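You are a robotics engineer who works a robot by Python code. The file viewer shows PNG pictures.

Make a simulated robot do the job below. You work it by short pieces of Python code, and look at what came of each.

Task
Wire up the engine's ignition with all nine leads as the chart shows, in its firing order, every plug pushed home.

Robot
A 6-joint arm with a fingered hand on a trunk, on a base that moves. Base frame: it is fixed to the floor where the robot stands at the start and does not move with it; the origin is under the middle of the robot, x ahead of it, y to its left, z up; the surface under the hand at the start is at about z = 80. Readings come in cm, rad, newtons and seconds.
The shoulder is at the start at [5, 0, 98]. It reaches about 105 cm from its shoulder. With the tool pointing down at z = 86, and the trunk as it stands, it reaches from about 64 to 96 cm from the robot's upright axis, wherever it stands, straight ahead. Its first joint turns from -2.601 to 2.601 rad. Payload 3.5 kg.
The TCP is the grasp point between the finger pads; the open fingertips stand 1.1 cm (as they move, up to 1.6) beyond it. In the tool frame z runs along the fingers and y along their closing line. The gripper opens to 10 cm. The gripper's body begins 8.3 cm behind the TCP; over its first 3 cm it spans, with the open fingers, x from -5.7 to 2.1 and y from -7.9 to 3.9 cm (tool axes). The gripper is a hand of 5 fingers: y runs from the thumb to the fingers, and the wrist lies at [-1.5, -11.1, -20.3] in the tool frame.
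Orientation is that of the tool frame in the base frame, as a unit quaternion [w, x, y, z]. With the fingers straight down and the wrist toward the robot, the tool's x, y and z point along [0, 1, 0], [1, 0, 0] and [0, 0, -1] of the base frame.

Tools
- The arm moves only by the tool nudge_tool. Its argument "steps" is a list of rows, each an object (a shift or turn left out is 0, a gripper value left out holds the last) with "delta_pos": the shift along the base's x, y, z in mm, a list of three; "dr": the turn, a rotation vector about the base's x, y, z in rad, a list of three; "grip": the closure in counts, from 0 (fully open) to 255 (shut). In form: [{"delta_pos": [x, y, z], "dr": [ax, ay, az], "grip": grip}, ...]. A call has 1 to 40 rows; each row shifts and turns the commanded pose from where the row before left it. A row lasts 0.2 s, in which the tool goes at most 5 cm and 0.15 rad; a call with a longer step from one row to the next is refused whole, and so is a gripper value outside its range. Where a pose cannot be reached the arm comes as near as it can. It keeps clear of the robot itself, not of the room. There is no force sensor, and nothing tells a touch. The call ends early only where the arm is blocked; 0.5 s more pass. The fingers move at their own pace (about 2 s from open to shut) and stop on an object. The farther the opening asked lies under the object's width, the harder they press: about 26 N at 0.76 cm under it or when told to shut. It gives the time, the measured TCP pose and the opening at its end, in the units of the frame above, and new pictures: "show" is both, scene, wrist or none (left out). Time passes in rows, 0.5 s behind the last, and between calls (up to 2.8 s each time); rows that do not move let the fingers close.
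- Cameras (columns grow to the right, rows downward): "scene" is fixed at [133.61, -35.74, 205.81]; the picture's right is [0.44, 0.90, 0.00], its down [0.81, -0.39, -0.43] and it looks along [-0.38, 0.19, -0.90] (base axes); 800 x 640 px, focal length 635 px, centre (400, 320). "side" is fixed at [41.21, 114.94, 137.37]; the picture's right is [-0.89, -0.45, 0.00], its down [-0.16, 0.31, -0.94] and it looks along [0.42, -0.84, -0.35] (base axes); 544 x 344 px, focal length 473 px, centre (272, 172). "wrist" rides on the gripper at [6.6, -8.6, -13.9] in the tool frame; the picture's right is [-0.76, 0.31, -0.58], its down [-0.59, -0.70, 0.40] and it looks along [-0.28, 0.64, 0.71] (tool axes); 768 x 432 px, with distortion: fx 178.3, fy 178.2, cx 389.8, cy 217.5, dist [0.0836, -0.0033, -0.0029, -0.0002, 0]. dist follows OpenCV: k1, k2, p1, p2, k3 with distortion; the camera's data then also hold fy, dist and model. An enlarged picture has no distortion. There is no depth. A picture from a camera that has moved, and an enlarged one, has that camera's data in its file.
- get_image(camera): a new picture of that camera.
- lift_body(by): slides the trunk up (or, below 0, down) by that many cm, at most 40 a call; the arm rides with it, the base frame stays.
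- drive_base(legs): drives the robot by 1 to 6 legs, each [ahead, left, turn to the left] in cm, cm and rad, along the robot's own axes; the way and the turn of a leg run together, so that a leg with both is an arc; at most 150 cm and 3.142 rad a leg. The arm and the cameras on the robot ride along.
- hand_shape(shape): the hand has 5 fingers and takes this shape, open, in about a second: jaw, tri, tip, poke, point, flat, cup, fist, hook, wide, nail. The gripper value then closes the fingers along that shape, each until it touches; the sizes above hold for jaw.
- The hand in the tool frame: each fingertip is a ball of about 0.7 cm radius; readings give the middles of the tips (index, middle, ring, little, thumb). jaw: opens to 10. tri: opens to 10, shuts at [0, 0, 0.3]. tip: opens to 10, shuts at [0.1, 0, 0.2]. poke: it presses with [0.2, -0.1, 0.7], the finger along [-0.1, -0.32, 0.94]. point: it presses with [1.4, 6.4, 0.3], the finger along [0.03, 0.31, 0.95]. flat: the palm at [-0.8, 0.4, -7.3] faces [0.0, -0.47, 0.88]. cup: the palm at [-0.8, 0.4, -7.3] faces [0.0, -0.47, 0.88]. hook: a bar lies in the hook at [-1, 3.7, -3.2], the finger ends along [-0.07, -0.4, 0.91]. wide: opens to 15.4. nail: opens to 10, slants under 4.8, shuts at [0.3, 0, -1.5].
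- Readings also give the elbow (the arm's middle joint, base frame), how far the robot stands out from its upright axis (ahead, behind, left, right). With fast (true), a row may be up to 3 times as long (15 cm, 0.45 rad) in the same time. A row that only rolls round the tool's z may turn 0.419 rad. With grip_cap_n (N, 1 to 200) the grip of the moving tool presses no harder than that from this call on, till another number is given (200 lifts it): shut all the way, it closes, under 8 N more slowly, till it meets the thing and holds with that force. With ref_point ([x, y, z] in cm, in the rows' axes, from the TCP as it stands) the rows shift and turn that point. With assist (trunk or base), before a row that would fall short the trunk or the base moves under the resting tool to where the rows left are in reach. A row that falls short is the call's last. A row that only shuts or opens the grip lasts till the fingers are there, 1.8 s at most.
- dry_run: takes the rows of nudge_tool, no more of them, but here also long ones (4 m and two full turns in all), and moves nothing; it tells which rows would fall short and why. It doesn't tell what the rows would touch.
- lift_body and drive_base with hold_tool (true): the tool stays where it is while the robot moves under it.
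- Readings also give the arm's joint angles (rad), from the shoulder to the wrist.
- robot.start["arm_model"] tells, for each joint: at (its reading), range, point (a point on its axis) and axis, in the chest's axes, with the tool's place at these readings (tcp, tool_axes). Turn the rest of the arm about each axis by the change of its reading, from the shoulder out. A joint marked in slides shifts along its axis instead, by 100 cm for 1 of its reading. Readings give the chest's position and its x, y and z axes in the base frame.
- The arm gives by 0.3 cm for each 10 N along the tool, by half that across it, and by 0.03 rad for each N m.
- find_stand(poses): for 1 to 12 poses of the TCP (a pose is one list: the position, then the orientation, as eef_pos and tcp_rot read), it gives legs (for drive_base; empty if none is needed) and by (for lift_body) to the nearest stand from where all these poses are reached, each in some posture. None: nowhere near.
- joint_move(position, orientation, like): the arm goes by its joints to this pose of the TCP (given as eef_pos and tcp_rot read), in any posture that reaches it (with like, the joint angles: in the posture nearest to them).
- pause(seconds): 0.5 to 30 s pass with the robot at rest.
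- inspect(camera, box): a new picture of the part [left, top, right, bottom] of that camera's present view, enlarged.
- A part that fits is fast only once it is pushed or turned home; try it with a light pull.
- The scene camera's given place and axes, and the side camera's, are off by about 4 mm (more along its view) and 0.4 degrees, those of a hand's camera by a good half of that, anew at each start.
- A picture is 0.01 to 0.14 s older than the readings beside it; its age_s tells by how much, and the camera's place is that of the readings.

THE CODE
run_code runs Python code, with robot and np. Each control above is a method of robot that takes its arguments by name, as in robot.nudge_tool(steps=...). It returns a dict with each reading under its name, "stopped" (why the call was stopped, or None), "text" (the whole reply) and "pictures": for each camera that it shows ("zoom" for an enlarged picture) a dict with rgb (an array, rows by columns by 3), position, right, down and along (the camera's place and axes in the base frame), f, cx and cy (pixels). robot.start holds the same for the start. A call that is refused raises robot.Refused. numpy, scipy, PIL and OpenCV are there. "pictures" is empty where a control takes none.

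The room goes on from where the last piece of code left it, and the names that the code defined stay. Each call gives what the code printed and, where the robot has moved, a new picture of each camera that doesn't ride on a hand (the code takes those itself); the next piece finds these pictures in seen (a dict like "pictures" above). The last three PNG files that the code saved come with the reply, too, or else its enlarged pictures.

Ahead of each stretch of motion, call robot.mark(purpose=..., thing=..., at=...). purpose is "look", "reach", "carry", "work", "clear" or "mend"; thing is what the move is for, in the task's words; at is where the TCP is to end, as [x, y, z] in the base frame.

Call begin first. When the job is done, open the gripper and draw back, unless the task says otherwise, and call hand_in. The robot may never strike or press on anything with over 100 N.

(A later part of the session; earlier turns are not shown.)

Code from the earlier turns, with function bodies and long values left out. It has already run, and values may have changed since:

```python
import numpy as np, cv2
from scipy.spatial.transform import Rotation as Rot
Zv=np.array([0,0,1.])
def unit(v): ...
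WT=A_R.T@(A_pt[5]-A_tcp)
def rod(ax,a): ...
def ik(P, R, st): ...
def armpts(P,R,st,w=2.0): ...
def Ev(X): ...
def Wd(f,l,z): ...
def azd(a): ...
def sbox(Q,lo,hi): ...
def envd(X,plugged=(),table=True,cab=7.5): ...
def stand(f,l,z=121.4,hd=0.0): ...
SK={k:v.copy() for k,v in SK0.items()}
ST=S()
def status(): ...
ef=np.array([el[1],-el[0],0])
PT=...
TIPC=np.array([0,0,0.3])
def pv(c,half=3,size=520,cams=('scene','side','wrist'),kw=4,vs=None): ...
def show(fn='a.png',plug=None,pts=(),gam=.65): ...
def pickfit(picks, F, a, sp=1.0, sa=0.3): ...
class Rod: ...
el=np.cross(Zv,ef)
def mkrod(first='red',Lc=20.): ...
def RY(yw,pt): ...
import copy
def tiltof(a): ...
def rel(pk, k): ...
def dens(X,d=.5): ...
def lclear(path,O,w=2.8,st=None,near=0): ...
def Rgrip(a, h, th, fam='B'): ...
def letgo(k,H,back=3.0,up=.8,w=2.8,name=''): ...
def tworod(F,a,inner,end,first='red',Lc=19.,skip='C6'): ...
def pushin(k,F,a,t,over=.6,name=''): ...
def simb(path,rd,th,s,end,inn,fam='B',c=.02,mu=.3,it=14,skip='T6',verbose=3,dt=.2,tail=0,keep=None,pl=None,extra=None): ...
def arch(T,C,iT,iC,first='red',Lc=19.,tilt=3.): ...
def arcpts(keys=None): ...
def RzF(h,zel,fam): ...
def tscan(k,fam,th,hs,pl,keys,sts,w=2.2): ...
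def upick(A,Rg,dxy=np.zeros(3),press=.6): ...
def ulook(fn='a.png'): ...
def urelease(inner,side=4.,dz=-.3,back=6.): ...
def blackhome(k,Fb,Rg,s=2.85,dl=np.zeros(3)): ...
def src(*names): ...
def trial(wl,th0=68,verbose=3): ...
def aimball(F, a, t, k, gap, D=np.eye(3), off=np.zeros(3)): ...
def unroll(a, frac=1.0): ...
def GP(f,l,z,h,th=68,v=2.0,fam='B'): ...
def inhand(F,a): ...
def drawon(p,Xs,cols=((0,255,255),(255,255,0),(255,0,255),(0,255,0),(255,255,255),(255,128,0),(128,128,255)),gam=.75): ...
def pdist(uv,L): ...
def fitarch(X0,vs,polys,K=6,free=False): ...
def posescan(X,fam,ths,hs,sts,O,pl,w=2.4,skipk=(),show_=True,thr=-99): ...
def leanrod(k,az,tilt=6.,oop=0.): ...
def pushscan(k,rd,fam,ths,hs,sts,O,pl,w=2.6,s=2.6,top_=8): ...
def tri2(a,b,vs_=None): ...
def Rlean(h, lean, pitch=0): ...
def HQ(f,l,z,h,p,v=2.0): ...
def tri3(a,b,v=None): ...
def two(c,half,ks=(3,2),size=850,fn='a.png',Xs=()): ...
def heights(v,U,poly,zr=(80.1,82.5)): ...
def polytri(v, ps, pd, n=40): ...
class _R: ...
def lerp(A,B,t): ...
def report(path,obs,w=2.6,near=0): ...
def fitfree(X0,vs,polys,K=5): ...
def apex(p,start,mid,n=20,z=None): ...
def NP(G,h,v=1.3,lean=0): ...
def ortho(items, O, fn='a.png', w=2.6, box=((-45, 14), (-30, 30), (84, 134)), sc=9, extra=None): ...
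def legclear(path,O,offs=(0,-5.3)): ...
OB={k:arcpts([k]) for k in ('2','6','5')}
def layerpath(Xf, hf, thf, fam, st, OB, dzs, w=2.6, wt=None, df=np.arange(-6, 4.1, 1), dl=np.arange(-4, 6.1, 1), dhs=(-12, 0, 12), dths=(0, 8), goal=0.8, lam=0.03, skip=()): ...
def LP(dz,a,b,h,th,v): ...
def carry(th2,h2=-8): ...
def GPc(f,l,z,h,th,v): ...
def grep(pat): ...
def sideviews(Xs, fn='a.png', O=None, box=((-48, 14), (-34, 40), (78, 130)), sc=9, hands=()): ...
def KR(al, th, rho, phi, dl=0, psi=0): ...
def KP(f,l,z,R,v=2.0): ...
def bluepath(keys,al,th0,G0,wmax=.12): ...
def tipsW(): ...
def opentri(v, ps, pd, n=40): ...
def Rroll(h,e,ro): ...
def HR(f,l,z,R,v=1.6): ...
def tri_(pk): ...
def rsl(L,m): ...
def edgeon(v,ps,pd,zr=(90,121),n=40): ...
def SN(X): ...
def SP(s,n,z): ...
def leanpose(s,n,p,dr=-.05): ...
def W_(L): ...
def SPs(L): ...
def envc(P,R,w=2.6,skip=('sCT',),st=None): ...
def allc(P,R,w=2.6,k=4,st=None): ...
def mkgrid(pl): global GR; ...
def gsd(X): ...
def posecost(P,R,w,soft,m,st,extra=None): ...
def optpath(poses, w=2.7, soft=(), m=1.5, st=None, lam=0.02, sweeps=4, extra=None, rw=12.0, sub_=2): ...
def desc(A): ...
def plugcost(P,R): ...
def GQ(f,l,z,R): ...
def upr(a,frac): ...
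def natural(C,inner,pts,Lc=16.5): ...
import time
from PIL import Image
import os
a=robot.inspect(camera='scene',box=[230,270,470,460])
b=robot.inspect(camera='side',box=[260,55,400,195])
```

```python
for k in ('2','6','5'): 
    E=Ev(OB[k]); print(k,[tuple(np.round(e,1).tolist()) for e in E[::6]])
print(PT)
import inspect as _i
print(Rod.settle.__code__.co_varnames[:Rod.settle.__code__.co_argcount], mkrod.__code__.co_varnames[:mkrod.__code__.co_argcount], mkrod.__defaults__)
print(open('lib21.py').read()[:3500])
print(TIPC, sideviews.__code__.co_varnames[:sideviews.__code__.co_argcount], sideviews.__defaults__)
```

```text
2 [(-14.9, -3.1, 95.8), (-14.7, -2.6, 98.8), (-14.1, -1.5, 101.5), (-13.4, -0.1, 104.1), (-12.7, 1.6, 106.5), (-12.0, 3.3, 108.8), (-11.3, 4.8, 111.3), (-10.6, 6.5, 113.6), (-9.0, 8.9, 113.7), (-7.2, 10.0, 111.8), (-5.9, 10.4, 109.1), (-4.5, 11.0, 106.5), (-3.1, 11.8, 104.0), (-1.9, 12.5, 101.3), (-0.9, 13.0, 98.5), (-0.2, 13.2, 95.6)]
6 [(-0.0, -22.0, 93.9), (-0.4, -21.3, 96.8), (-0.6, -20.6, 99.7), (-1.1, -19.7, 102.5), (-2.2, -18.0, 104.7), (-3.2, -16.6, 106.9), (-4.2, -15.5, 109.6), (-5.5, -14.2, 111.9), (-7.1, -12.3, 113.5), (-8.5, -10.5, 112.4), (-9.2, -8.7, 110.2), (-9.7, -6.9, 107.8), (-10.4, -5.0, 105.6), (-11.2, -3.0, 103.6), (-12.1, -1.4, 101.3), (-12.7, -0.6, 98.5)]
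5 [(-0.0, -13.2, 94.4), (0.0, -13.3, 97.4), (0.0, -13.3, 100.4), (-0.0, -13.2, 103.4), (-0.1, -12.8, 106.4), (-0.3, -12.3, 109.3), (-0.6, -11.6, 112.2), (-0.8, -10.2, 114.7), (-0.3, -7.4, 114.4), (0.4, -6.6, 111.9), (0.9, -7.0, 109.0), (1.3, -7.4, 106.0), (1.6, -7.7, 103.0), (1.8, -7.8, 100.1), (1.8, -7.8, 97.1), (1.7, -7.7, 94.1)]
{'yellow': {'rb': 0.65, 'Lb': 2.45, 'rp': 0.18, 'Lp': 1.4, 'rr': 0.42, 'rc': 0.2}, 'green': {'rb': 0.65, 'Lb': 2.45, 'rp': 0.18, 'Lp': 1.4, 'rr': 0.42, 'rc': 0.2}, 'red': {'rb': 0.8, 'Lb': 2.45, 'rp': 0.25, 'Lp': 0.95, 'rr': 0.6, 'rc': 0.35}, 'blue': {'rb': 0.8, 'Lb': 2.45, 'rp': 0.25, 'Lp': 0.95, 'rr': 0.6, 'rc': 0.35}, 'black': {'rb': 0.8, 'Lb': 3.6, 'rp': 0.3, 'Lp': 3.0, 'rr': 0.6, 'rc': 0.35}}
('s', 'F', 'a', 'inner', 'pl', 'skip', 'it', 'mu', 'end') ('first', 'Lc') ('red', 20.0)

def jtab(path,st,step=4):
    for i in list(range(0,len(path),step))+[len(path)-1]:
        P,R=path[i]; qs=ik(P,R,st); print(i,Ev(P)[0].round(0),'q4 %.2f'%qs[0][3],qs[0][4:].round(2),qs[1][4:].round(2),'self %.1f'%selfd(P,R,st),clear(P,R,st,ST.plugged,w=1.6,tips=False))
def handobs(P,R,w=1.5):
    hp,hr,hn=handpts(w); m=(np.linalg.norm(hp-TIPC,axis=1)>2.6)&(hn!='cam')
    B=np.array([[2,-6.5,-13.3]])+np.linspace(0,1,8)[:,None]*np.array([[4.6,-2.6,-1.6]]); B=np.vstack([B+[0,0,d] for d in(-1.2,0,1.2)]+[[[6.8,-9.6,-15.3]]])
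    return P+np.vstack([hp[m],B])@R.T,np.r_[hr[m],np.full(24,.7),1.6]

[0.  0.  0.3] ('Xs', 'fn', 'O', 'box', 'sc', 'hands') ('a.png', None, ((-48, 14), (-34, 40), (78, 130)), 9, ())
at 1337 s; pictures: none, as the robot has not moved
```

```python
code='''
def tiltax(t,az): return -Zv*np.cos(np.radians(t))-azd(az)*np.sin(np.radians(t))   # top leans toward az
def simc(keys,C,innb,rd=None,Lc=16.5,gapw=5.,step=1.5,verbose=2,s=1.5,keep=None,O=None):
    # keys: (f,l,z,tilt,tiltaz,inneraz)
    rd=copy.deepcopy(rd) if rd is not None else Rod('red',Lc=Lc,gapw=gapw); K=np.array(keys,float); L=[K[0]]
    for a,b in zip(K,K[1:]):
        n=int(np.ceil(max(np.linalg.norm(b[:3]-a[:3])/step,abs(b[3]-a[3])/6,abs(b[5]-a[5])/10,1))); L+=[a+(b-a)*t for t in np.arange(1,n+1)/n]
    end=(SK[C],-Zv,azd(innb)); out=[]
    for i,k in enumerate(L):
        G=Wd(*k[:3]); a=tiltax(k[3],k[4]); inn=rod(unit(np.cross(-Zv,a)+1e-12),np.radians(abs(k[3])))@azd(k[5])
        rd.sdf=lambda X,pl:gsd(X)+9*(np.linalg.norm(X-SK[C],axis=1)<5.2)
        rd.settle2(G+s*a,a,inn,it=40 if i==0 else 14,mu=0,end=end)
        q=Rot.from_matrix(rd.Q[2]).as_rotvec(); M2=rd.Rs[2]@(rd.k[2]*np.array([rd.tors,1,1])*q); M=rd.M+(rd.M-M2)*np.linalg.norm(rd.X[1]-G)/rd.L[1]
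        out.append((k,M,rd.X.copy()))
        if verbose and (i%verbose==0 or i==len(L)-1):
            D=dens(rd.X[1:-2]); print(k.round(0),'M f,l,z',np.round([M@ef,M@el,M[2]]),'|M| %4.0f'%np.linalg.norm(M),'top',Ev(rd.X[rd.X[:,2].argmax()])[0].round(0),'' if O is None else {n:round(float(np.linalg.norm(D[:,None]-OB[n][None],axis=2).min()),1) for n in O})
    return rd,out
'''
open('lib48.py','w').write(code); exec(code)
t0=time.time(); mkgrid(ST.plugged); print(time.time()-t0)
keys=[(1.6,-7.7,91.4,0,-60,-100),(-3,-5,95,0,-60,-85),(-8,-1.5,103,20,-50,-65),(-12,.5,107,35,-45,-50),(-16,2,106,30,-42,-42),(-18.9,3.3,101,15,-42,-42),(-18.9,3.3,96,0,-42,-42)]
t0=time.time(); rd5,o5=simc(keys,'C5',80,O=('6','2','b','4','3')); print(time.time()-t0)
sideviews([o[2] for o in o5[::4]]+[o5[-1][2]],O=np.vstack([OB[k] for k in '6234b']),box=((-30,16),(-30,20),(84,126)),sc=12)
```

```text
26.491830348968506
[   2.   -8.   91.    0.  -60. -100.] M f,l,z [-45.  -1.  -2.] |M|   45 top [  1.  -9. 114.] {'6': 5.9, '2': 16.5, 'b': 9.6, '4': 3.2, '3': 10.6}
[ -0.  -7.  93.   0. -60. -94.] M f,l,z [58. 19. -4.] |M|   61 top [ -0. -10. 115.] {'6': 4.7, '2': 14.9, 'b': 8.9, '4': 2.2, '3': 10.4}
[ -2.  -6.  94.   0. -60. -88.] M f,l,z [149.  73.  -5.] |M|  166 top [ -1. -12. 115.] {'6': 3.9, '2': 13.0, 'b': 8.6, '4': 2.4, '3': 9.6}
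[ -4.  -4.  96.   3. -59. -82.] M f,l,z [224. 132.  -7.] |M|  260 top [ -0. -14. 116.] {'6': 3.6, '2': 11.2, 'b': 8.6, '4': 3.9, '3': 8.9}
[ -5.  -4.  98.   9. -56. -76.] M f,l,z [285. 186. -13.] |M|  340 top [  0. -14. 116.] {'6': 3.6, '2': 9.5, 'b': 8.6, '4': 4.7, '3': 8.3}
[ -7.  -2. 101.  14. -53. -71.] M f,l,z [337. 239. -20.] |M|  414 top [  1. -15. 116.] {'6': 3.6, '2': 7.7, 'b': 8.2, '4': 5.6, '3': 7.7}
[ -8.  -2. 103.  20. -50. -65.] M f,l,z [380. 291. -31.] |M|  480 top [  1. -15. 116.] {'6': 3.7, '2': 6.1, 'b': 6.9, '4': 6.3, '3': 6.9}
[-10.  -0. 105.  28. -48. -58.] M f,l,z [387. 334. -40.] |M|  513 top [  0. -15. 116.] {'6': 3.6, '2': 4.2, 'b': 5.2, '4': 7.1, '3': 5.7}
[-12.   0. 107.  35. -45. -50.] M f,l,z [389. 369. -51.] |M|  539 top [ -0. -15. 116.] {'6': 3.4, '2': 3.0, 'b': 4.2, '4': 7.9, '3': 5.5}
[-15.   2. 106.  32. -43. -45.] M f,l,z [408. 419. -47.] |M|  586 top [ -3. -13. 116.] {'6': 2.6, '2': 2.0, 'b': 3.1, '4': 8.7, '3': 5.3}
[-17.   2. 105.  26. -42. -42.] M f,l,z [428. 459. -39.] |M|  629 top [ -5. -11. 116.] {'6': 1.8, '2': 3.0, 'b': 2.2, '4': 8.7, '3': 5.5}
[-18.   3. 102.  19. -42. -42.] M f,l,z [448. 492. -27.] |M|  666 top [ -7. -10. 115.] {'6': 1.0, '2': 3.2, 'b': 1.6, '4': 8.4, '3': 5.5}
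[-19.   3. 100.  11. -42. -42.] M f,l,z [464. 518. -22.] |M|  695 top [ -9.  -8. 114.] {'6': 0.6, '2': 3.0, 'b': 1.3, '4': 8.2, '3': 5.1}
[-19.   3.  97.   4. -42. -42.] M f,l,z [472. 529. -22.] |M|  710 top [ -9.  -8. 113.] {'6': 0.4, '2': 2.4, 'b': 1.1, '4': 8.0, '3': 4.5}
[-19.   3.  96.   0. -42. -42.] M f,l,z [479. 537. -21.] |M|  720 top [-10.  -8. 113.] {'6': 0.3, '2': 2.2, 'b': 1.0, '4': 7.9, '3': 4.2}
0.8009989261627197
at 1337 s; pictures: a.png
```

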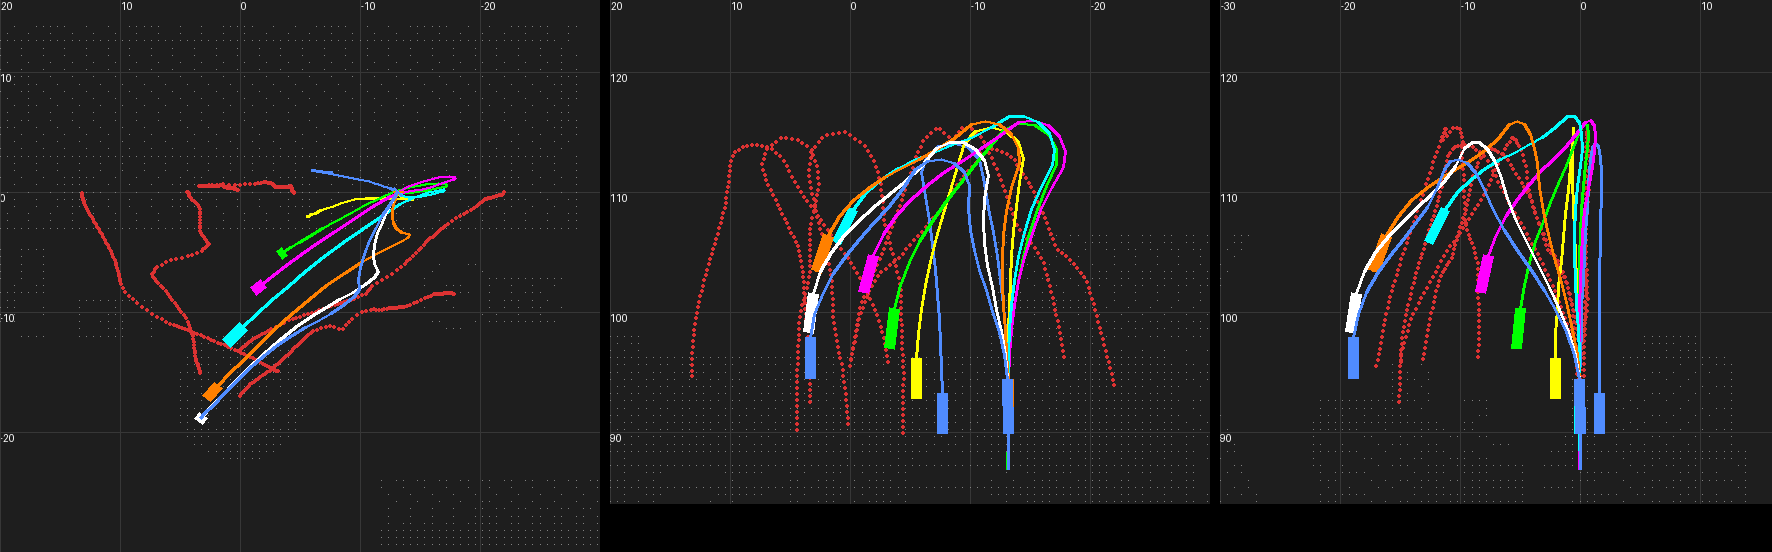

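```python
src('two','envd','pushscan','handpts','lclear','envc','allc','drive',)
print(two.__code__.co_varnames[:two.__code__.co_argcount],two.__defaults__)
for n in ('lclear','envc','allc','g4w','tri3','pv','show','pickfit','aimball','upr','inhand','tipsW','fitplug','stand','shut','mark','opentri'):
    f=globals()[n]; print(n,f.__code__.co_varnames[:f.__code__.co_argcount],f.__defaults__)
```

```text
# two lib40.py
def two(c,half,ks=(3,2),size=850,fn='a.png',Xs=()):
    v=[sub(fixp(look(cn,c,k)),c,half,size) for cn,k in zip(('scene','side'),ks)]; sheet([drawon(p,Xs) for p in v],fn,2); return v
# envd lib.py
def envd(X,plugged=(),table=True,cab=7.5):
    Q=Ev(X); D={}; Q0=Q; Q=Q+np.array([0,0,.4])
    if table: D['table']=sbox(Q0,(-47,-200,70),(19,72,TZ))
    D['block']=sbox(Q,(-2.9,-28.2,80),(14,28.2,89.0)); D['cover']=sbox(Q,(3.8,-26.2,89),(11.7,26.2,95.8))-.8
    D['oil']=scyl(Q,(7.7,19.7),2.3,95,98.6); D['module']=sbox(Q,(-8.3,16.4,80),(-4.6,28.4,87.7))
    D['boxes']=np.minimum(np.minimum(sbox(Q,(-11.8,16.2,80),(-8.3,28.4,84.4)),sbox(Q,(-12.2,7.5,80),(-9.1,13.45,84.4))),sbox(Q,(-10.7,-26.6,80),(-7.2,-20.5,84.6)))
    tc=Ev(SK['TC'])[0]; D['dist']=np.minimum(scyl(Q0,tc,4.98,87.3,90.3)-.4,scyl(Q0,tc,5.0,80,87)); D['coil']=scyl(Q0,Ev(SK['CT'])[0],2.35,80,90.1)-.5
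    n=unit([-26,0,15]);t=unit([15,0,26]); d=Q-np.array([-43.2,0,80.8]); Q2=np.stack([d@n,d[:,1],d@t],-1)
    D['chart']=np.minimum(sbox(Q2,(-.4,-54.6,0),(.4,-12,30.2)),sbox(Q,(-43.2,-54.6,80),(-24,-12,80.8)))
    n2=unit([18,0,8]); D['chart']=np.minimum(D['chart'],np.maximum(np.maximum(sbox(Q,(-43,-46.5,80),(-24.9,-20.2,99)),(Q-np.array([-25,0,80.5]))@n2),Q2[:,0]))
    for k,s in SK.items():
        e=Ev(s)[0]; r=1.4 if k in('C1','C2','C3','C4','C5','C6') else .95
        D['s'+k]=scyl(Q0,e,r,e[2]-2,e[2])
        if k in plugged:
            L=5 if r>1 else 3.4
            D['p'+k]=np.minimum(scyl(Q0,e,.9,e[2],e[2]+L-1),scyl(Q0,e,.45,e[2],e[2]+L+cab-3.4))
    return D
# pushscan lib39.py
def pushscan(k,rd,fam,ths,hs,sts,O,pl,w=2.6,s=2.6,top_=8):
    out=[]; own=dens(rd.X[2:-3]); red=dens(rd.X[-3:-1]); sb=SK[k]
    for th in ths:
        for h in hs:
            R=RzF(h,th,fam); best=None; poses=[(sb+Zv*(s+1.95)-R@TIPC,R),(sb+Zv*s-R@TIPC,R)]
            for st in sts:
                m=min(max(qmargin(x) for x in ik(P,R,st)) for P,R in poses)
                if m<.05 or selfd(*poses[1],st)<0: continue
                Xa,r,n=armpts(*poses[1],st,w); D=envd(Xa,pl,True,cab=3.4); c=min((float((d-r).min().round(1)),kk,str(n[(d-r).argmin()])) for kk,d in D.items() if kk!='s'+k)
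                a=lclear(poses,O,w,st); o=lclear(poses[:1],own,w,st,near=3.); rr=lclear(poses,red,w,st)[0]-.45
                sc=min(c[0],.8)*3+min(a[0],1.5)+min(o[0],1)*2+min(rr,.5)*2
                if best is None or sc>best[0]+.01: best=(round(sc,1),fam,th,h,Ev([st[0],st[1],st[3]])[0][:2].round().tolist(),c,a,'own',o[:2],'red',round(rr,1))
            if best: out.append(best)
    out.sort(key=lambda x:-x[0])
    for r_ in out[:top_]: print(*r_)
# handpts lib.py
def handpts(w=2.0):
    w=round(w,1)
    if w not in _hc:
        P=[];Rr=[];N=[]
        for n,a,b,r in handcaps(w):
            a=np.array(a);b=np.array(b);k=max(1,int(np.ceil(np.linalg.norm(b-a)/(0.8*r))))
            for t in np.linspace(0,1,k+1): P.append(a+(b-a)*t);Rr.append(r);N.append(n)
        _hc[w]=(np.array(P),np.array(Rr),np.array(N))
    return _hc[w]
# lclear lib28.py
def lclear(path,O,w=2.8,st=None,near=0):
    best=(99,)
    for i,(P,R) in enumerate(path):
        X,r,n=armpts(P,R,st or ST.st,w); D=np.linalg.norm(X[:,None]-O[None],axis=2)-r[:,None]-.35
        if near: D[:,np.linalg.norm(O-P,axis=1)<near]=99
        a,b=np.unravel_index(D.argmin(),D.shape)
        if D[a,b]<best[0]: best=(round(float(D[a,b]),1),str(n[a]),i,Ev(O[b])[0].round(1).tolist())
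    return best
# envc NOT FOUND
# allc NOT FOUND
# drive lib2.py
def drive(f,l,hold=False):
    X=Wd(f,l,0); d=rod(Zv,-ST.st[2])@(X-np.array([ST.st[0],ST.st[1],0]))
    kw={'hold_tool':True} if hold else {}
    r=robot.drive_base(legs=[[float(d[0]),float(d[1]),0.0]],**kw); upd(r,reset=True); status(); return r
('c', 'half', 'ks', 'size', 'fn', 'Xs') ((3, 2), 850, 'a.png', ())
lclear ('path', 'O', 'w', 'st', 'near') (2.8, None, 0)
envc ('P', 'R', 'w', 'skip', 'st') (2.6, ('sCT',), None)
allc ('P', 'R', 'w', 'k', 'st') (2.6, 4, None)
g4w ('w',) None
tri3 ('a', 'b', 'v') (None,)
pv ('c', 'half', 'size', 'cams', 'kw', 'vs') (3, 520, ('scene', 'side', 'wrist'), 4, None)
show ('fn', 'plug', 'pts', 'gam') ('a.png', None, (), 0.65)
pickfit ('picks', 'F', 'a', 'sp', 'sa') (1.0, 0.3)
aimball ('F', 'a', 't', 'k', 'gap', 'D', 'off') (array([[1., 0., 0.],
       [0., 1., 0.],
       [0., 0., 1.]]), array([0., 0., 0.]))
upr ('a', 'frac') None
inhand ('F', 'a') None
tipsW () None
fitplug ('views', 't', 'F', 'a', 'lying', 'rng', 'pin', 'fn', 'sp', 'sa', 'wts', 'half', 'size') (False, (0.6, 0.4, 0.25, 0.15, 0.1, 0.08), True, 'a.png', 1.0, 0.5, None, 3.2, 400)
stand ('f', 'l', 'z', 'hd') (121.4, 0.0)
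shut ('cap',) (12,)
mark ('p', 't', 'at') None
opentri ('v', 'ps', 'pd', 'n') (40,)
at 1337 s; pictures: none, as the robot has not moved
```

```python
src('pv','show','pickfit','aimball','upr','inhand','tipsW','shut','mark','drawon')
c=Wd(1,-5,93)
edge=[np.array([Wd(3.0,l,z) for l in np.arange(-16,8,.5)]) for z in (88.9,95.4)]+[np.array([Wd(3.8,l,96.2) for l in np.arange(-16,8,.5)]),np.array([Wd(-2.9,l,88.9) for l in np.arange(-16,8,.5)])]
v=two(c,8,ks=(3,3),size=850,Xs=edge+[OB['5'][::3],OB['4'][::3]])
```

```text
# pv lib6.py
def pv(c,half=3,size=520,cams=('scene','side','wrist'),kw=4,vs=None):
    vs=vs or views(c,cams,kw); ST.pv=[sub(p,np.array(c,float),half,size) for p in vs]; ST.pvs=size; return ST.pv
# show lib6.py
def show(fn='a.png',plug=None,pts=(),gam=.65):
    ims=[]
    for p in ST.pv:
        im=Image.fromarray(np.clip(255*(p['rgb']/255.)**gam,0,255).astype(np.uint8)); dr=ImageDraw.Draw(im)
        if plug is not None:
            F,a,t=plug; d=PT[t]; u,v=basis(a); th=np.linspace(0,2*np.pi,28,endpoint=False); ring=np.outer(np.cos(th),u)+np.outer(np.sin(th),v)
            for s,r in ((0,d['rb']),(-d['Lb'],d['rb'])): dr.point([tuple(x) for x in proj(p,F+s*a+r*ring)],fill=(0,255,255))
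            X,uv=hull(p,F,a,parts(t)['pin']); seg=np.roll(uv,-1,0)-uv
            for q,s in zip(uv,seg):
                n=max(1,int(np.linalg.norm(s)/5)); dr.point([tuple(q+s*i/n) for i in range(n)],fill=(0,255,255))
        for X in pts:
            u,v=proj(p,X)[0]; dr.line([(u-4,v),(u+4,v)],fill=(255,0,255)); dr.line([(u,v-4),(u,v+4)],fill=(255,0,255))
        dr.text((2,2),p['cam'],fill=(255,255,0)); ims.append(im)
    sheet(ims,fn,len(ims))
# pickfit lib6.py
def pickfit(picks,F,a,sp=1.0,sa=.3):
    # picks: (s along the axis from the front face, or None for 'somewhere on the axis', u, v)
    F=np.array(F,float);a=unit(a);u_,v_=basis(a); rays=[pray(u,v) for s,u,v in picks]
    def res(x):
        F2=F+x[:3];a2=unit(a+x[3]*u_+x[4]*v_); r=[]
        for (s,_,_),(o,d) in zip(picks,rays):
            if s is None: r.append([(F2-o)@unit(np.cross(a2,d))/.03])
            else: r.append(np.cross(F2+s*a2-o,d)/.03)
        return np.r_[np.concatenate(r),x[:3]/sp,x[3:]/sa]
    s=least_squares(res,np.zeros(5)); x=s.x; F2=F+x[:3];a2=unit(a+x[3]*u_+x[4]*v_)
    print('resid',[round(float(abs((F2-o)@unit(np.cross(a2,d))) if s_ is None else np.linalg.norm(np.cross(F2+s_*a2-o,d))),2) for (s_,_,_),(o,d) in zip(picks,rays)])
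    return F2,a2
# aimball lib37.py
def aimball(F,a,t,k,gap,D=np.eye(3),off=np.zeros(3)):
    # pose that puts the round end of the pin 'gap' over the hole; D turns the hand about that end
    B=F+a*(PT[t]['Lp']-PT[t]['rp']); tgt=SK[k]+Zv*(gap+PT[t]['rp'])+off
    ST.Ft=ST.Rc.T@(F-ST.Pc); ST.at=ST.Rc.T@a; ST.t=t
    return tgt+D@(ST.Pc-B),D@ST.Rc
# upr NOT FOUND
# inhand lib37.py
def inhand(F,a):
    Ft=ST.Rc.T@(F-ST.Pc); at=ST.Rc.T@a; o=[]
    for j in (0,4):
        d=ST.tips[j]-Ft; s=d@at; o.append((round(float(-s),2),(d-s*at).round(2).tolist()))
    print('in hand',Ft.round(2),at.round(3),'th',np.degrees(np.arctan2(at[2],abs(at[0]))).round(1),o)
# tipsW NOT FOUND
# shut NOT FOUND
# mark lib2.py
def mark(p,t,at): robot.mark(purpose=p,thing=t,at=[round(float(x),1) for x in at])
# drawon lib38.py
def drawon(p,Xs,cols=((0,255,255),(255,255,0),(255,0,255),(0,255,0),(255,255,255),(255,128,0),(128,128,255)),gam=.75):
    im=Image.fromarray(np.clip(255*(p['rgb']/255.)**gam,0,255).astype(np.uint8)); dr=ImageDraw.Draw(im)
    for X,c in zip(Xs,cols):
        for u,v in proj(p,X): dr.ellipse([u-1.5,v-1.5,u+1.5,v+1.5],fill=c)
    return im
at 1337 s; pictures: a.png
```

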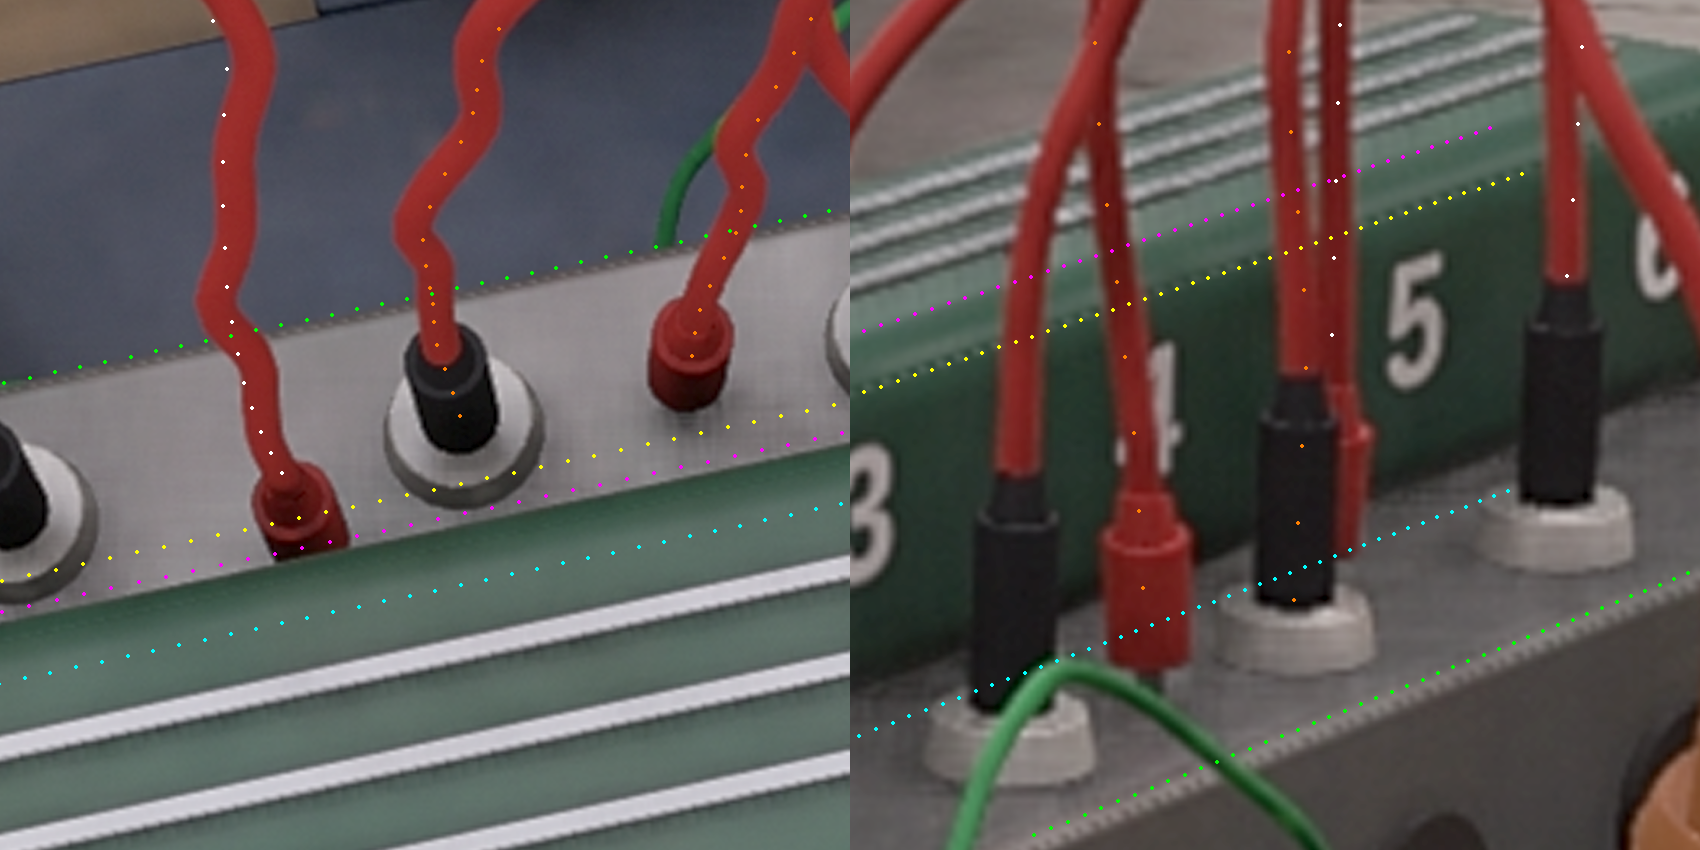

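```python
c=Wd(1.7,-7.6,91.5)
pv(c,3.2,800,cams=('scene','side'))
F5=Wd(1.8,-7.5,89.9); a5=unit(-Zv+ef*.03+el*.05)
show('a.png',plug=(F5,a5,'red'),pts=[Wd(3.6,l,88.9) for l in np.arange(-12,0,1.)]+[Wd(3.6,l,95.6) for l in np.arange(-12,0,1.)])
```

```text
at 1337 s; pictures: a.png
```

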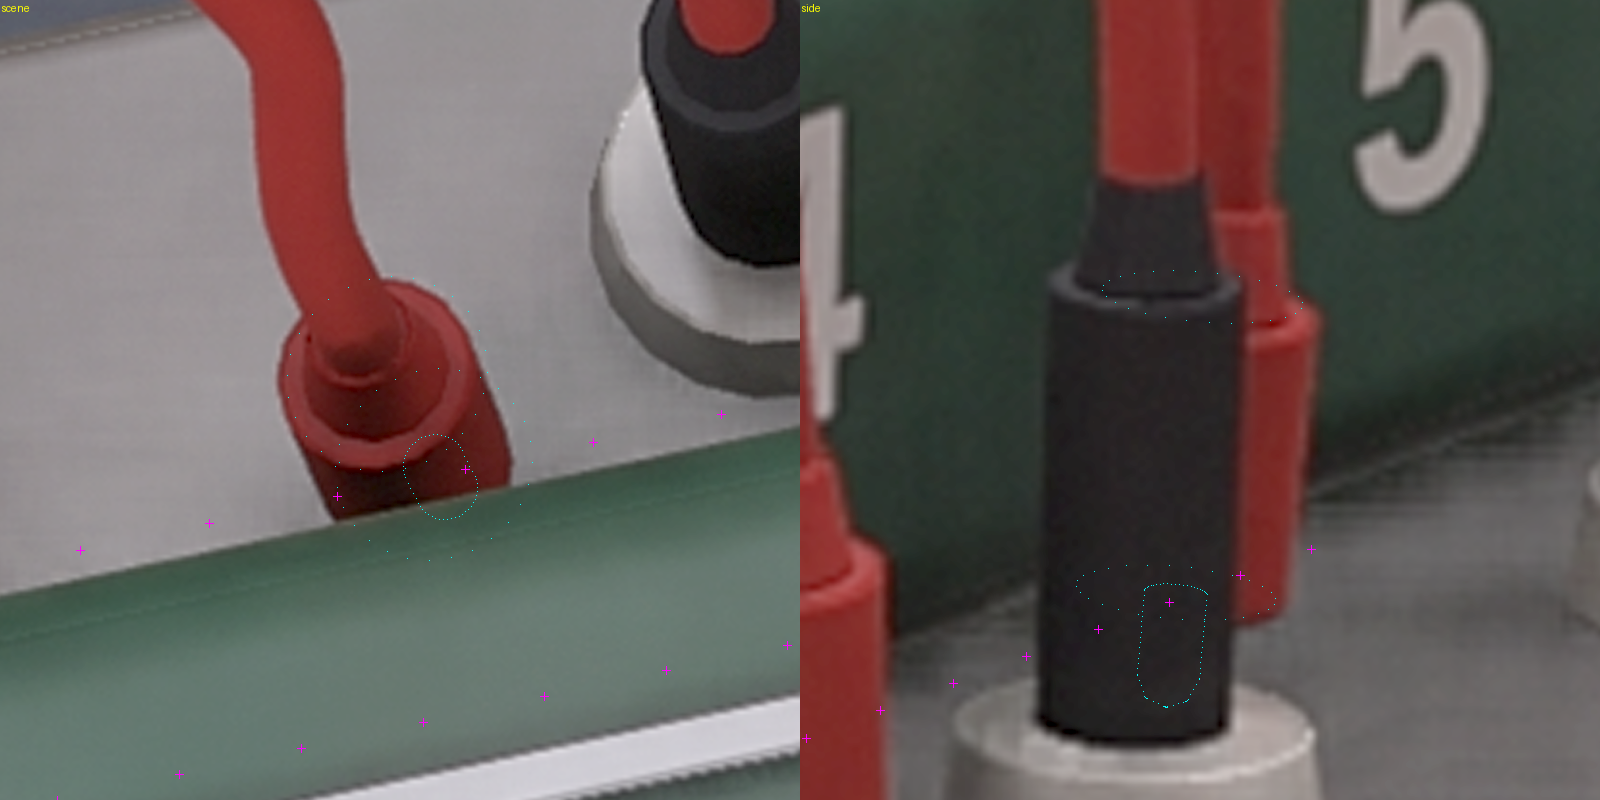

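```python
F5,a5=pickfit([(-2.35,373,373),(-2.35,1220,322),(0,419,462),(0,1190,598)],F5,a5)
print(Ev(F5),tiltof(a5))
import lib_dummy if False else None
```

```text
Traceback (most recent call last):
  File "code600", line 3
    import lib_dummy if False else None
                     ^^
SyntaxError: invalid syntax
at 1337 s; pictures: none, as the robot has not moved
```

```python
F5,a5=pickfit([(-2.35,373,373),(-2.35,1220,322),(0,419,462),(0,1190,598)],F5,a5)
print(Ev(F5),tiltof(a5))
_envd0=envd
def envd(X,plugged=(),table=True,cab=7.5):
    D=_envd0(X,plugged,table,cab); Q=Ev(X)+np.array([0,0,.4]); D['cover']=sbox(Q,(4.7,-26.2,89),(11.7,26.2,95.8))-.8; return D
stB=stand(-90,11,121.06,-.035)
print(stB,ST.st)
TP_=np.array([0.02,.07,.35])
G5=F5-a5*1.5
for th in (60,66,72):
  for h in (15,22,30,38,46):
    R=Rgrip(a5,h,th); P=G5-R@TP_; X,r,n=armpts(P,R,stB,2.5); D=envd(X,ST.plugged,True,cab=3.4)
    c=sorted((round(float((d-r).min()),1),k,str(n[(d-r).argmin()])) for k,d in D.items())[:3]
    print(th,h,'W',Ev(P+R@WT)[0].round(0),c,{k:lclear([(P,R)],OB[k],2.5,stB,near=3 if k=='5' else 0)[:2] for k in '2365b4'},'q',ik(P,R,stB)[0][3:].round(2))
```

```text
resid [0.01, 0.03, 0.01, 0.03]
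[[ 1.737 -7.621 89.802]] [2.6 2.9]
(np.float64(13.921982633094885), np.float64(6.31677290090362), -0.035, 121.06) (19.21, 5.02, -0.03530651495157817, 121.06)
60 15 W [-13.  -1. 108.] [(-1.2, 'pC4', 'thb'), (-0.3, 'pC5', 'mid'), (0.7, 'sC4', 'thb')] {'2': (-1.3, 'wrs'), '3': (0.1, 'cam'), '6': (-3.2, 'fln'), '5': (0.3, 'mid'), 'b': (-1.3, 'wrs'), '4': (-0.7, 'thb')} q [ 0.26 -0.54 -0.72  1.63]
60 22 W [-14.  -3. 108.] [(-0.9, 'pC4', 'thb'), (-0.6, 'pC5', 'mid'), (0.7, 'sC4', 'thb')] {'2': (-0.6, 'boom'), '3': (1.0, 'cam'), '6': (-3.4, 'fln'), '5': (-0.0, 'mid'), 'b': (-3.0, 'wrs'), '4': (-0.4, 'thb')} q [ 0.26 -0.41 -0.64  1.43]
60 30 W [-15.  -5. 108.] [(-0.7, 'pC5', 'mid'), (-0.6, 'pC4', 'thb'), (0.5, 'cover', 'idx')] {'2': (0.4, 'boom'), '3': (2.3, 'cam'), '6': (-2.4, 'fln'), '5': (-0.5, 'plm'), 'b': (-2.9, 'wrs'), '4': (-0.0, 'thb')} q [ 0.25 -0.23 -0.58  1.16]
60 38 W [-15.  -7. 108.] [(-0.9, 'pC5', 'rng'), (-0.1, 'pC4', 'thb'), (0.3, 'cover', 'idx')] {'2': (1.8, 'boom'), '3': (3.7, 'cam'), '6': (-1.1, 'fln'), '5': (-0.9, 'mid'), 'b': (-1.1, 'boom'), '4': (0.4, 'thb')} q [ 0.26 -0.   -0.55  0.85]
60 46 W [-15.  -9. 108.] [(-1.4, 'pC5', 'rng'), (0.1, 'cover', 'idx'), (0.2, 'pC4', 'thb')] {'2': (3.7, 'boom'), '3': (5.2, 'cam'), '6': (0.2, 'boom'), '5': (-1.6, 'plm'), 'b': (0.3, 'boom'), '4': (0.7, 'thb')} q [ 0.26  0.23 -0.56  0.53]
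66 15 W [-12.  -0. 109.] [(-1.3, 'pC4', 'thb'), (-0.3, 'pC5', 'mid'), (0.8, 'sC4', 'thb')] {'2': (-0.9, 'wrs'), '3': (0.5, 'cam'), '6': (-1.8, 'fln'), '5': (0.3, 'mid'), 'b': (-0.5, 'boom'), '4': (-0.8, 'thb')} q [ 0.27 -0.53 -0.82  1.56]
66 22 W [-12.  -2. 109.] [(-1.0, 'pC4', 'thb'), (-0.4, 'pC5', 'mid'), (0.7, 'sC4', 'thb')] {'2': (-1.0, 'boom'), '3': (0.2, 'cam'), '6': (-2.8, 'fln'), '5': (-0.0, 'mid'), 'b': (-1.8, 'wrs'), '4': (-0.5, 'thb')} q [ 0.27 -0.44 -0.75  1.39]
66 30 W [-13.  -4. 109.] [(-0.7, 'pC4', 'thb'), (-0.3, 'pC5', 'mid'), (0.5, 'cover', 'idx')] {'2': (0.0, 'boom'), '3': (0.8, 'cam'), '6': (-4.0, 'fln'), '5': (-0.5, 'plm'), 'b': (-3.8, 'wrs'), '4': (-0.2, 'thb')} q [ 0.26 -0.29 -0.68  1.16]
66 38 W [-14.  -6. 109.] [(-0.9, 'pC5', 'rng'), (-0.2, 'pC4', 'thb'), (0.3, 'cover', 'idx')] {'2': (1.5, 'boom'), '3': (2.0, 'cam'), '6': (-2.8, 'fln'), '5': (-1.2, 'plm'), 'b': (-2.6, 'wrs'), '4': (0.3, 'thb')} q [ 0.26 -0.12 -0.64  0.9 ]
66 46 W [-14.  -8. 109.] [(-1.2, 'pC5', 'rng'), (0.1, 'cover', 'idx'), (0.2, 'pC4', 'thb')] {'2': (3.1, 'boom'), '3': (3.4, 'cam'), '6': (-1.5, 'fln'), '5': (-1.5, 'plm'), 'b': (-1.0, 'boom'), '4': (0.7, 'thb')} q [ 0.27  0.08 -0.62  0.62]
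72 15 W [-10.   0. 110.] [(-1.3, 'pC4', 'thb'), (-0.2, 'pC5', 'mid'), (0.8, 'sC4', 'thb')] {'2': (-1.1, 'boom'), '3': (0.7, 'boom'), '6': (-0.3, 'fln'), '5': (0.3, 'mid'), 'b': (-0.2, 'boom'), '4': (-0.9, 'thb')} q [ 0.29 -0.53 -0.93  1.5 ]
72 22 W [-11.  -1. 110.] [(-1.1, 'pC4', 'thb'), (-0.2, 'pC5', 'mid'), (0.7, 'sC4', 'thb')] {'2': (-1.1, 'boom'), '3': (0.8, 'cam'), '6': (-1.3, 'fln'), '5': (-0.1, 'plm'), 'b': (-1.0, 'boom'), '4': (-0.6, 'thb')} q [ 0.28 -0.46 -0.85  1.35]
72 30 W [-12.  -3. 110.] [(-0.8, 'pC4', 'thb'), (-0.3, 'pC5', 'rng'), (0.5, 'cover', 'idx')] {'2': (0.2, 'boom'), '3': (0.1, 'cam'), '6': (-2.6, 'fln'), '5': (-0.6, 'plm'), 'b': (-2.0, 'wrs'), '4': (-0.3, 'thb')} q [ 0.28 -0.35 -0.78  1.15]
72 38 W [-12.  -5. 110.] [(-0.8, 'pC5', 'rng'), (-0.4, 'pC4', 'thb'), (0.3, 'cover', 'idx')] {'2': (1.3, 'boom'), '3': (0.5, 'cam'), '6': (-3.8, 'fln'), '5': (-0.9, 'plm'), 'b': (-3.5, 'wrs'), '4': (0.1, 'thb')} q [ 0.27 -0.22 -0.72  0.92]
72 46 W [-13.  -6. 110.] [(-0.8, 'pC5', 'rng'), (0.0, 'pC4', 'thb'), (0.1, 'cover', 'idx')] {'2': (2.6, 'boom'), '3': (1.6, 'cam'), '6': (-3.1, 'fln'), '5': (-0.8, 'rng'), 'b': (-2.4, 'wrs'), '4': (0.6, 'thb')} q [ 0.28 -0.06 -0.69  0.68]
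at 1337 s; pictures: none, as the robot has not moved
```

```python
def rep(P,R,w,st,own='5',skip=()):
    X,r,n=armpts(P,R,st,w); D=envd(X,ST.plugged,True,cab=3.4)
    c=sorted((round(float((d-r).min()),1),k,str(n[(d-r).argmin()])) for k,d in D.items() if k not in skip)[:2]
    return 'W %s'%Ev(P+R@WT)[0].round(0),c,' '.join('%s:%.1f%s'%((k,)+lclear([(P,R)],OB[k],w,st,near=3 if k==own else 0)[:2]) for k in OB if k!='g'),'q',min(ik(P,R,st),key=lambda x:np.abs(x-ST.q)[4:].sum())[3:].round(2)
print('cable pinch')
for z in (95,96.5):
  for th in (62,70):
    for h in (15,22,28):
        R=RzF(h,th,'B'); print(z,th,h,*rep(Wd(1.7,-7.75,z)-R@TP_,R,1.8,stB))
print('plug pinch')
for f,l in ((-1,-8),(-1.8,-7.5),(-1.8,-8.5),(-1,-9)):
  for th in (66,72):
    for h in (10,18):
        R=RzF(h,th,'B'); print((f,l),th,h,*rep(Wd(f,l,91.3)-R@TP_,R,2.6,stB))
```

```text
cable pinch
95 62 15 W [-12.   0. 113.] [(0.5, 'pC4', 'thb'), (1.0, 'cover', 'idx')] 2:-0.7boom 6:-1.0fln 5:0.4plm 4:-0.4thb 3:0.3cam b:-0.5boom q [ 0.27 -0.56 -0.84  1.56]
95 62 22 W [-13.  -2. 113.] [(0.5, 'pC4', 'thb'), (0.9, 'cover', 'idx')] 2:0.5boom 6:-2.0fln 5:-0.0plm 4:-0.2thb 3:-0.1cam b:-1.1fln q [ 0.26 -0.45 -0.77  1.38]
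95 62 28 W [-13.  -3. 113.] [(0.6, 'pC4', 'thb'), (0.7, 'cover', 'idx')] 2:1.5boom 6:-2.8fln 5:-0.3plm 4:0.0thb 3:0.4cam b:-1.9wrs q [ 0.26 -0.34 -0.72  1.21]
95 70 15 W [ -9.   1. 114.] [(0.6, 'pC4', 'thb'), (1.0, 'cover', 'idx')] 2:-0.6boom 6:0.9fln 5:0.4plm 4:-0.8cam 3:0.3boom b:1.2boom q [ 0.29 -0.56 -0.98  1.48]
95 70 22 W [-10.  -1. 114.] [(0.6, 'pC4', 'thb'), (0.8, 'cover', 'idx')] 2:0.5boom 6:-0.1fln 5:-0.1plm 4:-0.3thb 3:1.2boom b:-0.5boom q [ 0.28 -0.49 -0.91  1.33]
95 70 28 W [-11.  -2. 114.] [(0.6, 'pC4', 'thb'), (0.7, 'cover', 'idx')] 2:1.5boom 6:-0.9fln 5:-0.5plm 4:-0.1thb 3:0.5cam b:-0.8boom q [ 0.28 -0.41 -0.85  1.19]
96.5 62 15 W [-12.   0. 114.] [(1.3, 'cover', 'idx'), (1.5, 'pC4', 'thb')] 2:0.1boom 6:-0.4fln 5:0.2plm 4:-0.4thb 3:0.9cam b:0.0boom q [ 0.26 -0.55 -0.86  1.55]
96.5 62 22 W [-13.  -2. 114.] [(1.2, 'cover', 'idx'), (1.5, 'pC4', 'thb')] 2:1.3boom 6:-1.5fln 5:-0.2plm 4:-0.1thb 3:0.6cam b:-1.3fln q [ 0.26 -0.44 -0.79  1.37]
96.5 62 28 W [-13.  -3. 114.] [(1.0, 'cover', 'idx'), (1.5, 'pC4', 'thb')] 2:2.5boom 6:-2.4fln 5:-0.4plm 4:0.1thb 3:0.9cam b:-2.2fln q [ 0.26 -0.33 -0.74  1.2 ]
96.5 70 15 W [ -9.   1. 115.] [(1.3, 'cover', 'idx'), (1.5, 'pC4', 'thb')] 2:0.2boom 6:1.4fln 5:0.3plm 4:-1.0cam 3:-0.0boom b:1.5boom q [ 0.29 -0.56 -0.99  1.47]
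96.5 70 22 W [-10.  -1. 115.] [(1.1, 'cover', 'idx'), (1.5, 'pC4', 'thb')] 2:1.3boom 6:0.4fln 5:-0.2plm 4:-0.2thb 3:1.1boom b:-0.2boom q [ 0.28 -0.48 -0.92  1.32]
96.5 70 28 W [-11.  -2. 115.] [(1.0, 'cover', 'idx'), (1.5, 'pC4', 'thb')] 2:2.4boom 6:-0.4fln 5:-0.6plm 4:-0.0thb 3:1.1cam b:-1.1boom q [ 0.27 -0.4  -0.87  1.18]
plug pinch
(-1, -8) 66 10 W [-13.   1. 110.] [(0.4, 'pC4', 'thb'), (0.8, 'sC4', 'thb')] 2:-2.2wrs 6:-2.5fln 5:1.7idx 4:0.9thb 3:-0.8cam b:-0.4boom q [ 0.26 -0.63 -0.92  1.65]
(-1, -8) 66 18 W [-14.  -0. 110.] [(0.6, 'pC4', 'thb'), (0.9, 'pC5', 'mid')] 2:-0.8boom 6:-3.5fln 5:1.5idx 4:1.2thb 3:-0.6cam b:-1.5fln q [ 0.25 -0.54 -0.83  1.48]
(-1, -8) 72 10 W [-11.   2. 110.] [(0.3, 'pC4', 'thb'), (0.8, 'sC4', 'thb')] 2:-1.7wrs 6:-1.1fln 5:1.5plm 4:0.0cam 3:-0.8boom b:0.9boom q [ 0.28 -0.62 -1.02  1.58]
(-1, -8) 72 18 W [-12.   0. 110.] [(0.6, 'pC4', 'thb'), (0.7, 'pC5', 'mid')] 2:-1.2boom 6:-2.2fln 5:1.1plm 4:1.1cam 3:-0.6cam b:-1.1boom q [ 0.27 -0.55 -0.93  1.43]
(-1.8, -7.5) 66 10 W [-13.   2. 110.] [(0.7, 'pC4', 'thb'), (1.0, 'sC4', 'thb')] 2:-2.2wrs 6:-2.9fln 5:2.6idx 4:1.3thb 3:-1.7cam b:-0.4fln q [ 0.25 -0.63 -0.92  1.66]
(-1.8, -7.5) 66 18 W [-15.   0. 110.] [(1.0, 'pC4', 'thb'), (1.2, 'sC4', 'thb')] 2:-1.3fln 6:-4.0fln 5:2.3idx 4:1.6thb 3:-0.4cam b:-2.0fln q [ 0.24 -0.55 -0.83  1.49]
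(-1.8, -7.5) 72 10 W [-11.   2. 110.] [(0.7, 'pC4', 'thb'), (1.0, 'sC4', 'thb')] 2:-2.3wrs 6:-1.5fln 5:2.4idx 4:0.5cam 3:-0.7boom b:0.9boom q [ 0.27 -0.62 -1.02  1.59]
(-1.8, -7.5) 72 18 W [-13.   1. 110.] [(1.0, 'pC4', 'thb'), (1.2, 'sC4', 'thb')] 2:-1.1wrs 6:-2.6fln 5:2.0plm 4:1.6thb 3:-1.5cam b:-0.6boom q [ 0.26 -0.56 -0.93  1.43]
(-1.8, -8.5) 66 10 W [-13.   1. 110.] [(1.3, 'pC4', 'thb'), (1.3, 'sC4', 'thb')] 2:-1.5wrs 6:-3.4fln 5:1.8idx 4:1.8thb 3:-0.7cam b:-1.1fln q [ 0.25 -0.63 -0.91  1.65]
(-1.8, -8.5) 66 18 W [-15.  -1. 110.] [(1.2, 'pC5', 'idx'), (1.5, 'sC5', 'idx')] 2:-1.4boom 6:-3.7fln 5:1.5idx 4:2.1thb 3:0.2cam b:-2.4fln q [ 0.25 -0.54 -0.82  1.47]
(-1.8, -8.5) 72 10 W [-11.   1. 110.] [(1.2, 'pC4', 'thb'), (1.3, 'pC5', 'idx')] 2:-1.5wrs 6:-2.1fln 5:1.6idx 4:1.0cam 3:-0.2boom b:0.0boom q [ 0.27 -0.62 -1.01  1.58]
(-1.8, -8.5) 72 18 W [-13.  -0. 110.] [(1.1, 'pC5', 'idx'), (1.5, 'sC5', 'idx')] 2:-1.1boom 6:-3.1fln 5:1.4idx 4:2.0cam 3:-0.8cam b:-1.0fln q [ 0.26 -0.55 -0.92  1.42]
(-1, -9) 66 10 W [-13.   0. 110.] [(0.5, 'pC5', 'idx'), (0.9, 'pC4', 'thb')] 2:-1.4wrs 6:-2.8fln 5:0.9idx 4:1.4thb 3:0.0cam b:-1.3boom q [ 0.26 -0.62 -0.91  1.64]
(-1, -9) 66 18 W [-14.  -1. 110.] [(0.3, 'pC5', 'idx'), (1.1, 'sC5', 'idx')] 2:-0.5boom 6:-3.8fln 5:0.6idx 4:1.9thb 3:0.3cam b:-1.8fln q [ 0.25 -0.53 -0.82  1.46]
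(-1, -9) 72 10 W [-11.   1. 110.] [(0.4, 'pC5', 'idx'), (0.8, 'pC4', 'thb')] 2:-0.9wrs 6:-1.5fln 5:0.7idx 4:0.6cam 3:0.2boom b:0.2boom q [ 0.28 -0.62 -1.01  1.57]
(-1, -9) 72 18 W [-12.  -1. 110.] [(0.3, 'pC5', 'idx'), (1.1, 'sC5', 'idx')] 2:-0.8boom 6:-2.6fln 5:0.4plm 4:1.7cam 3:0.1cam b:-0.8boom q [ 0.27 -0.55 -0.92  1.41]
at 1337 s; pictures: none, as the robot has not moved
```

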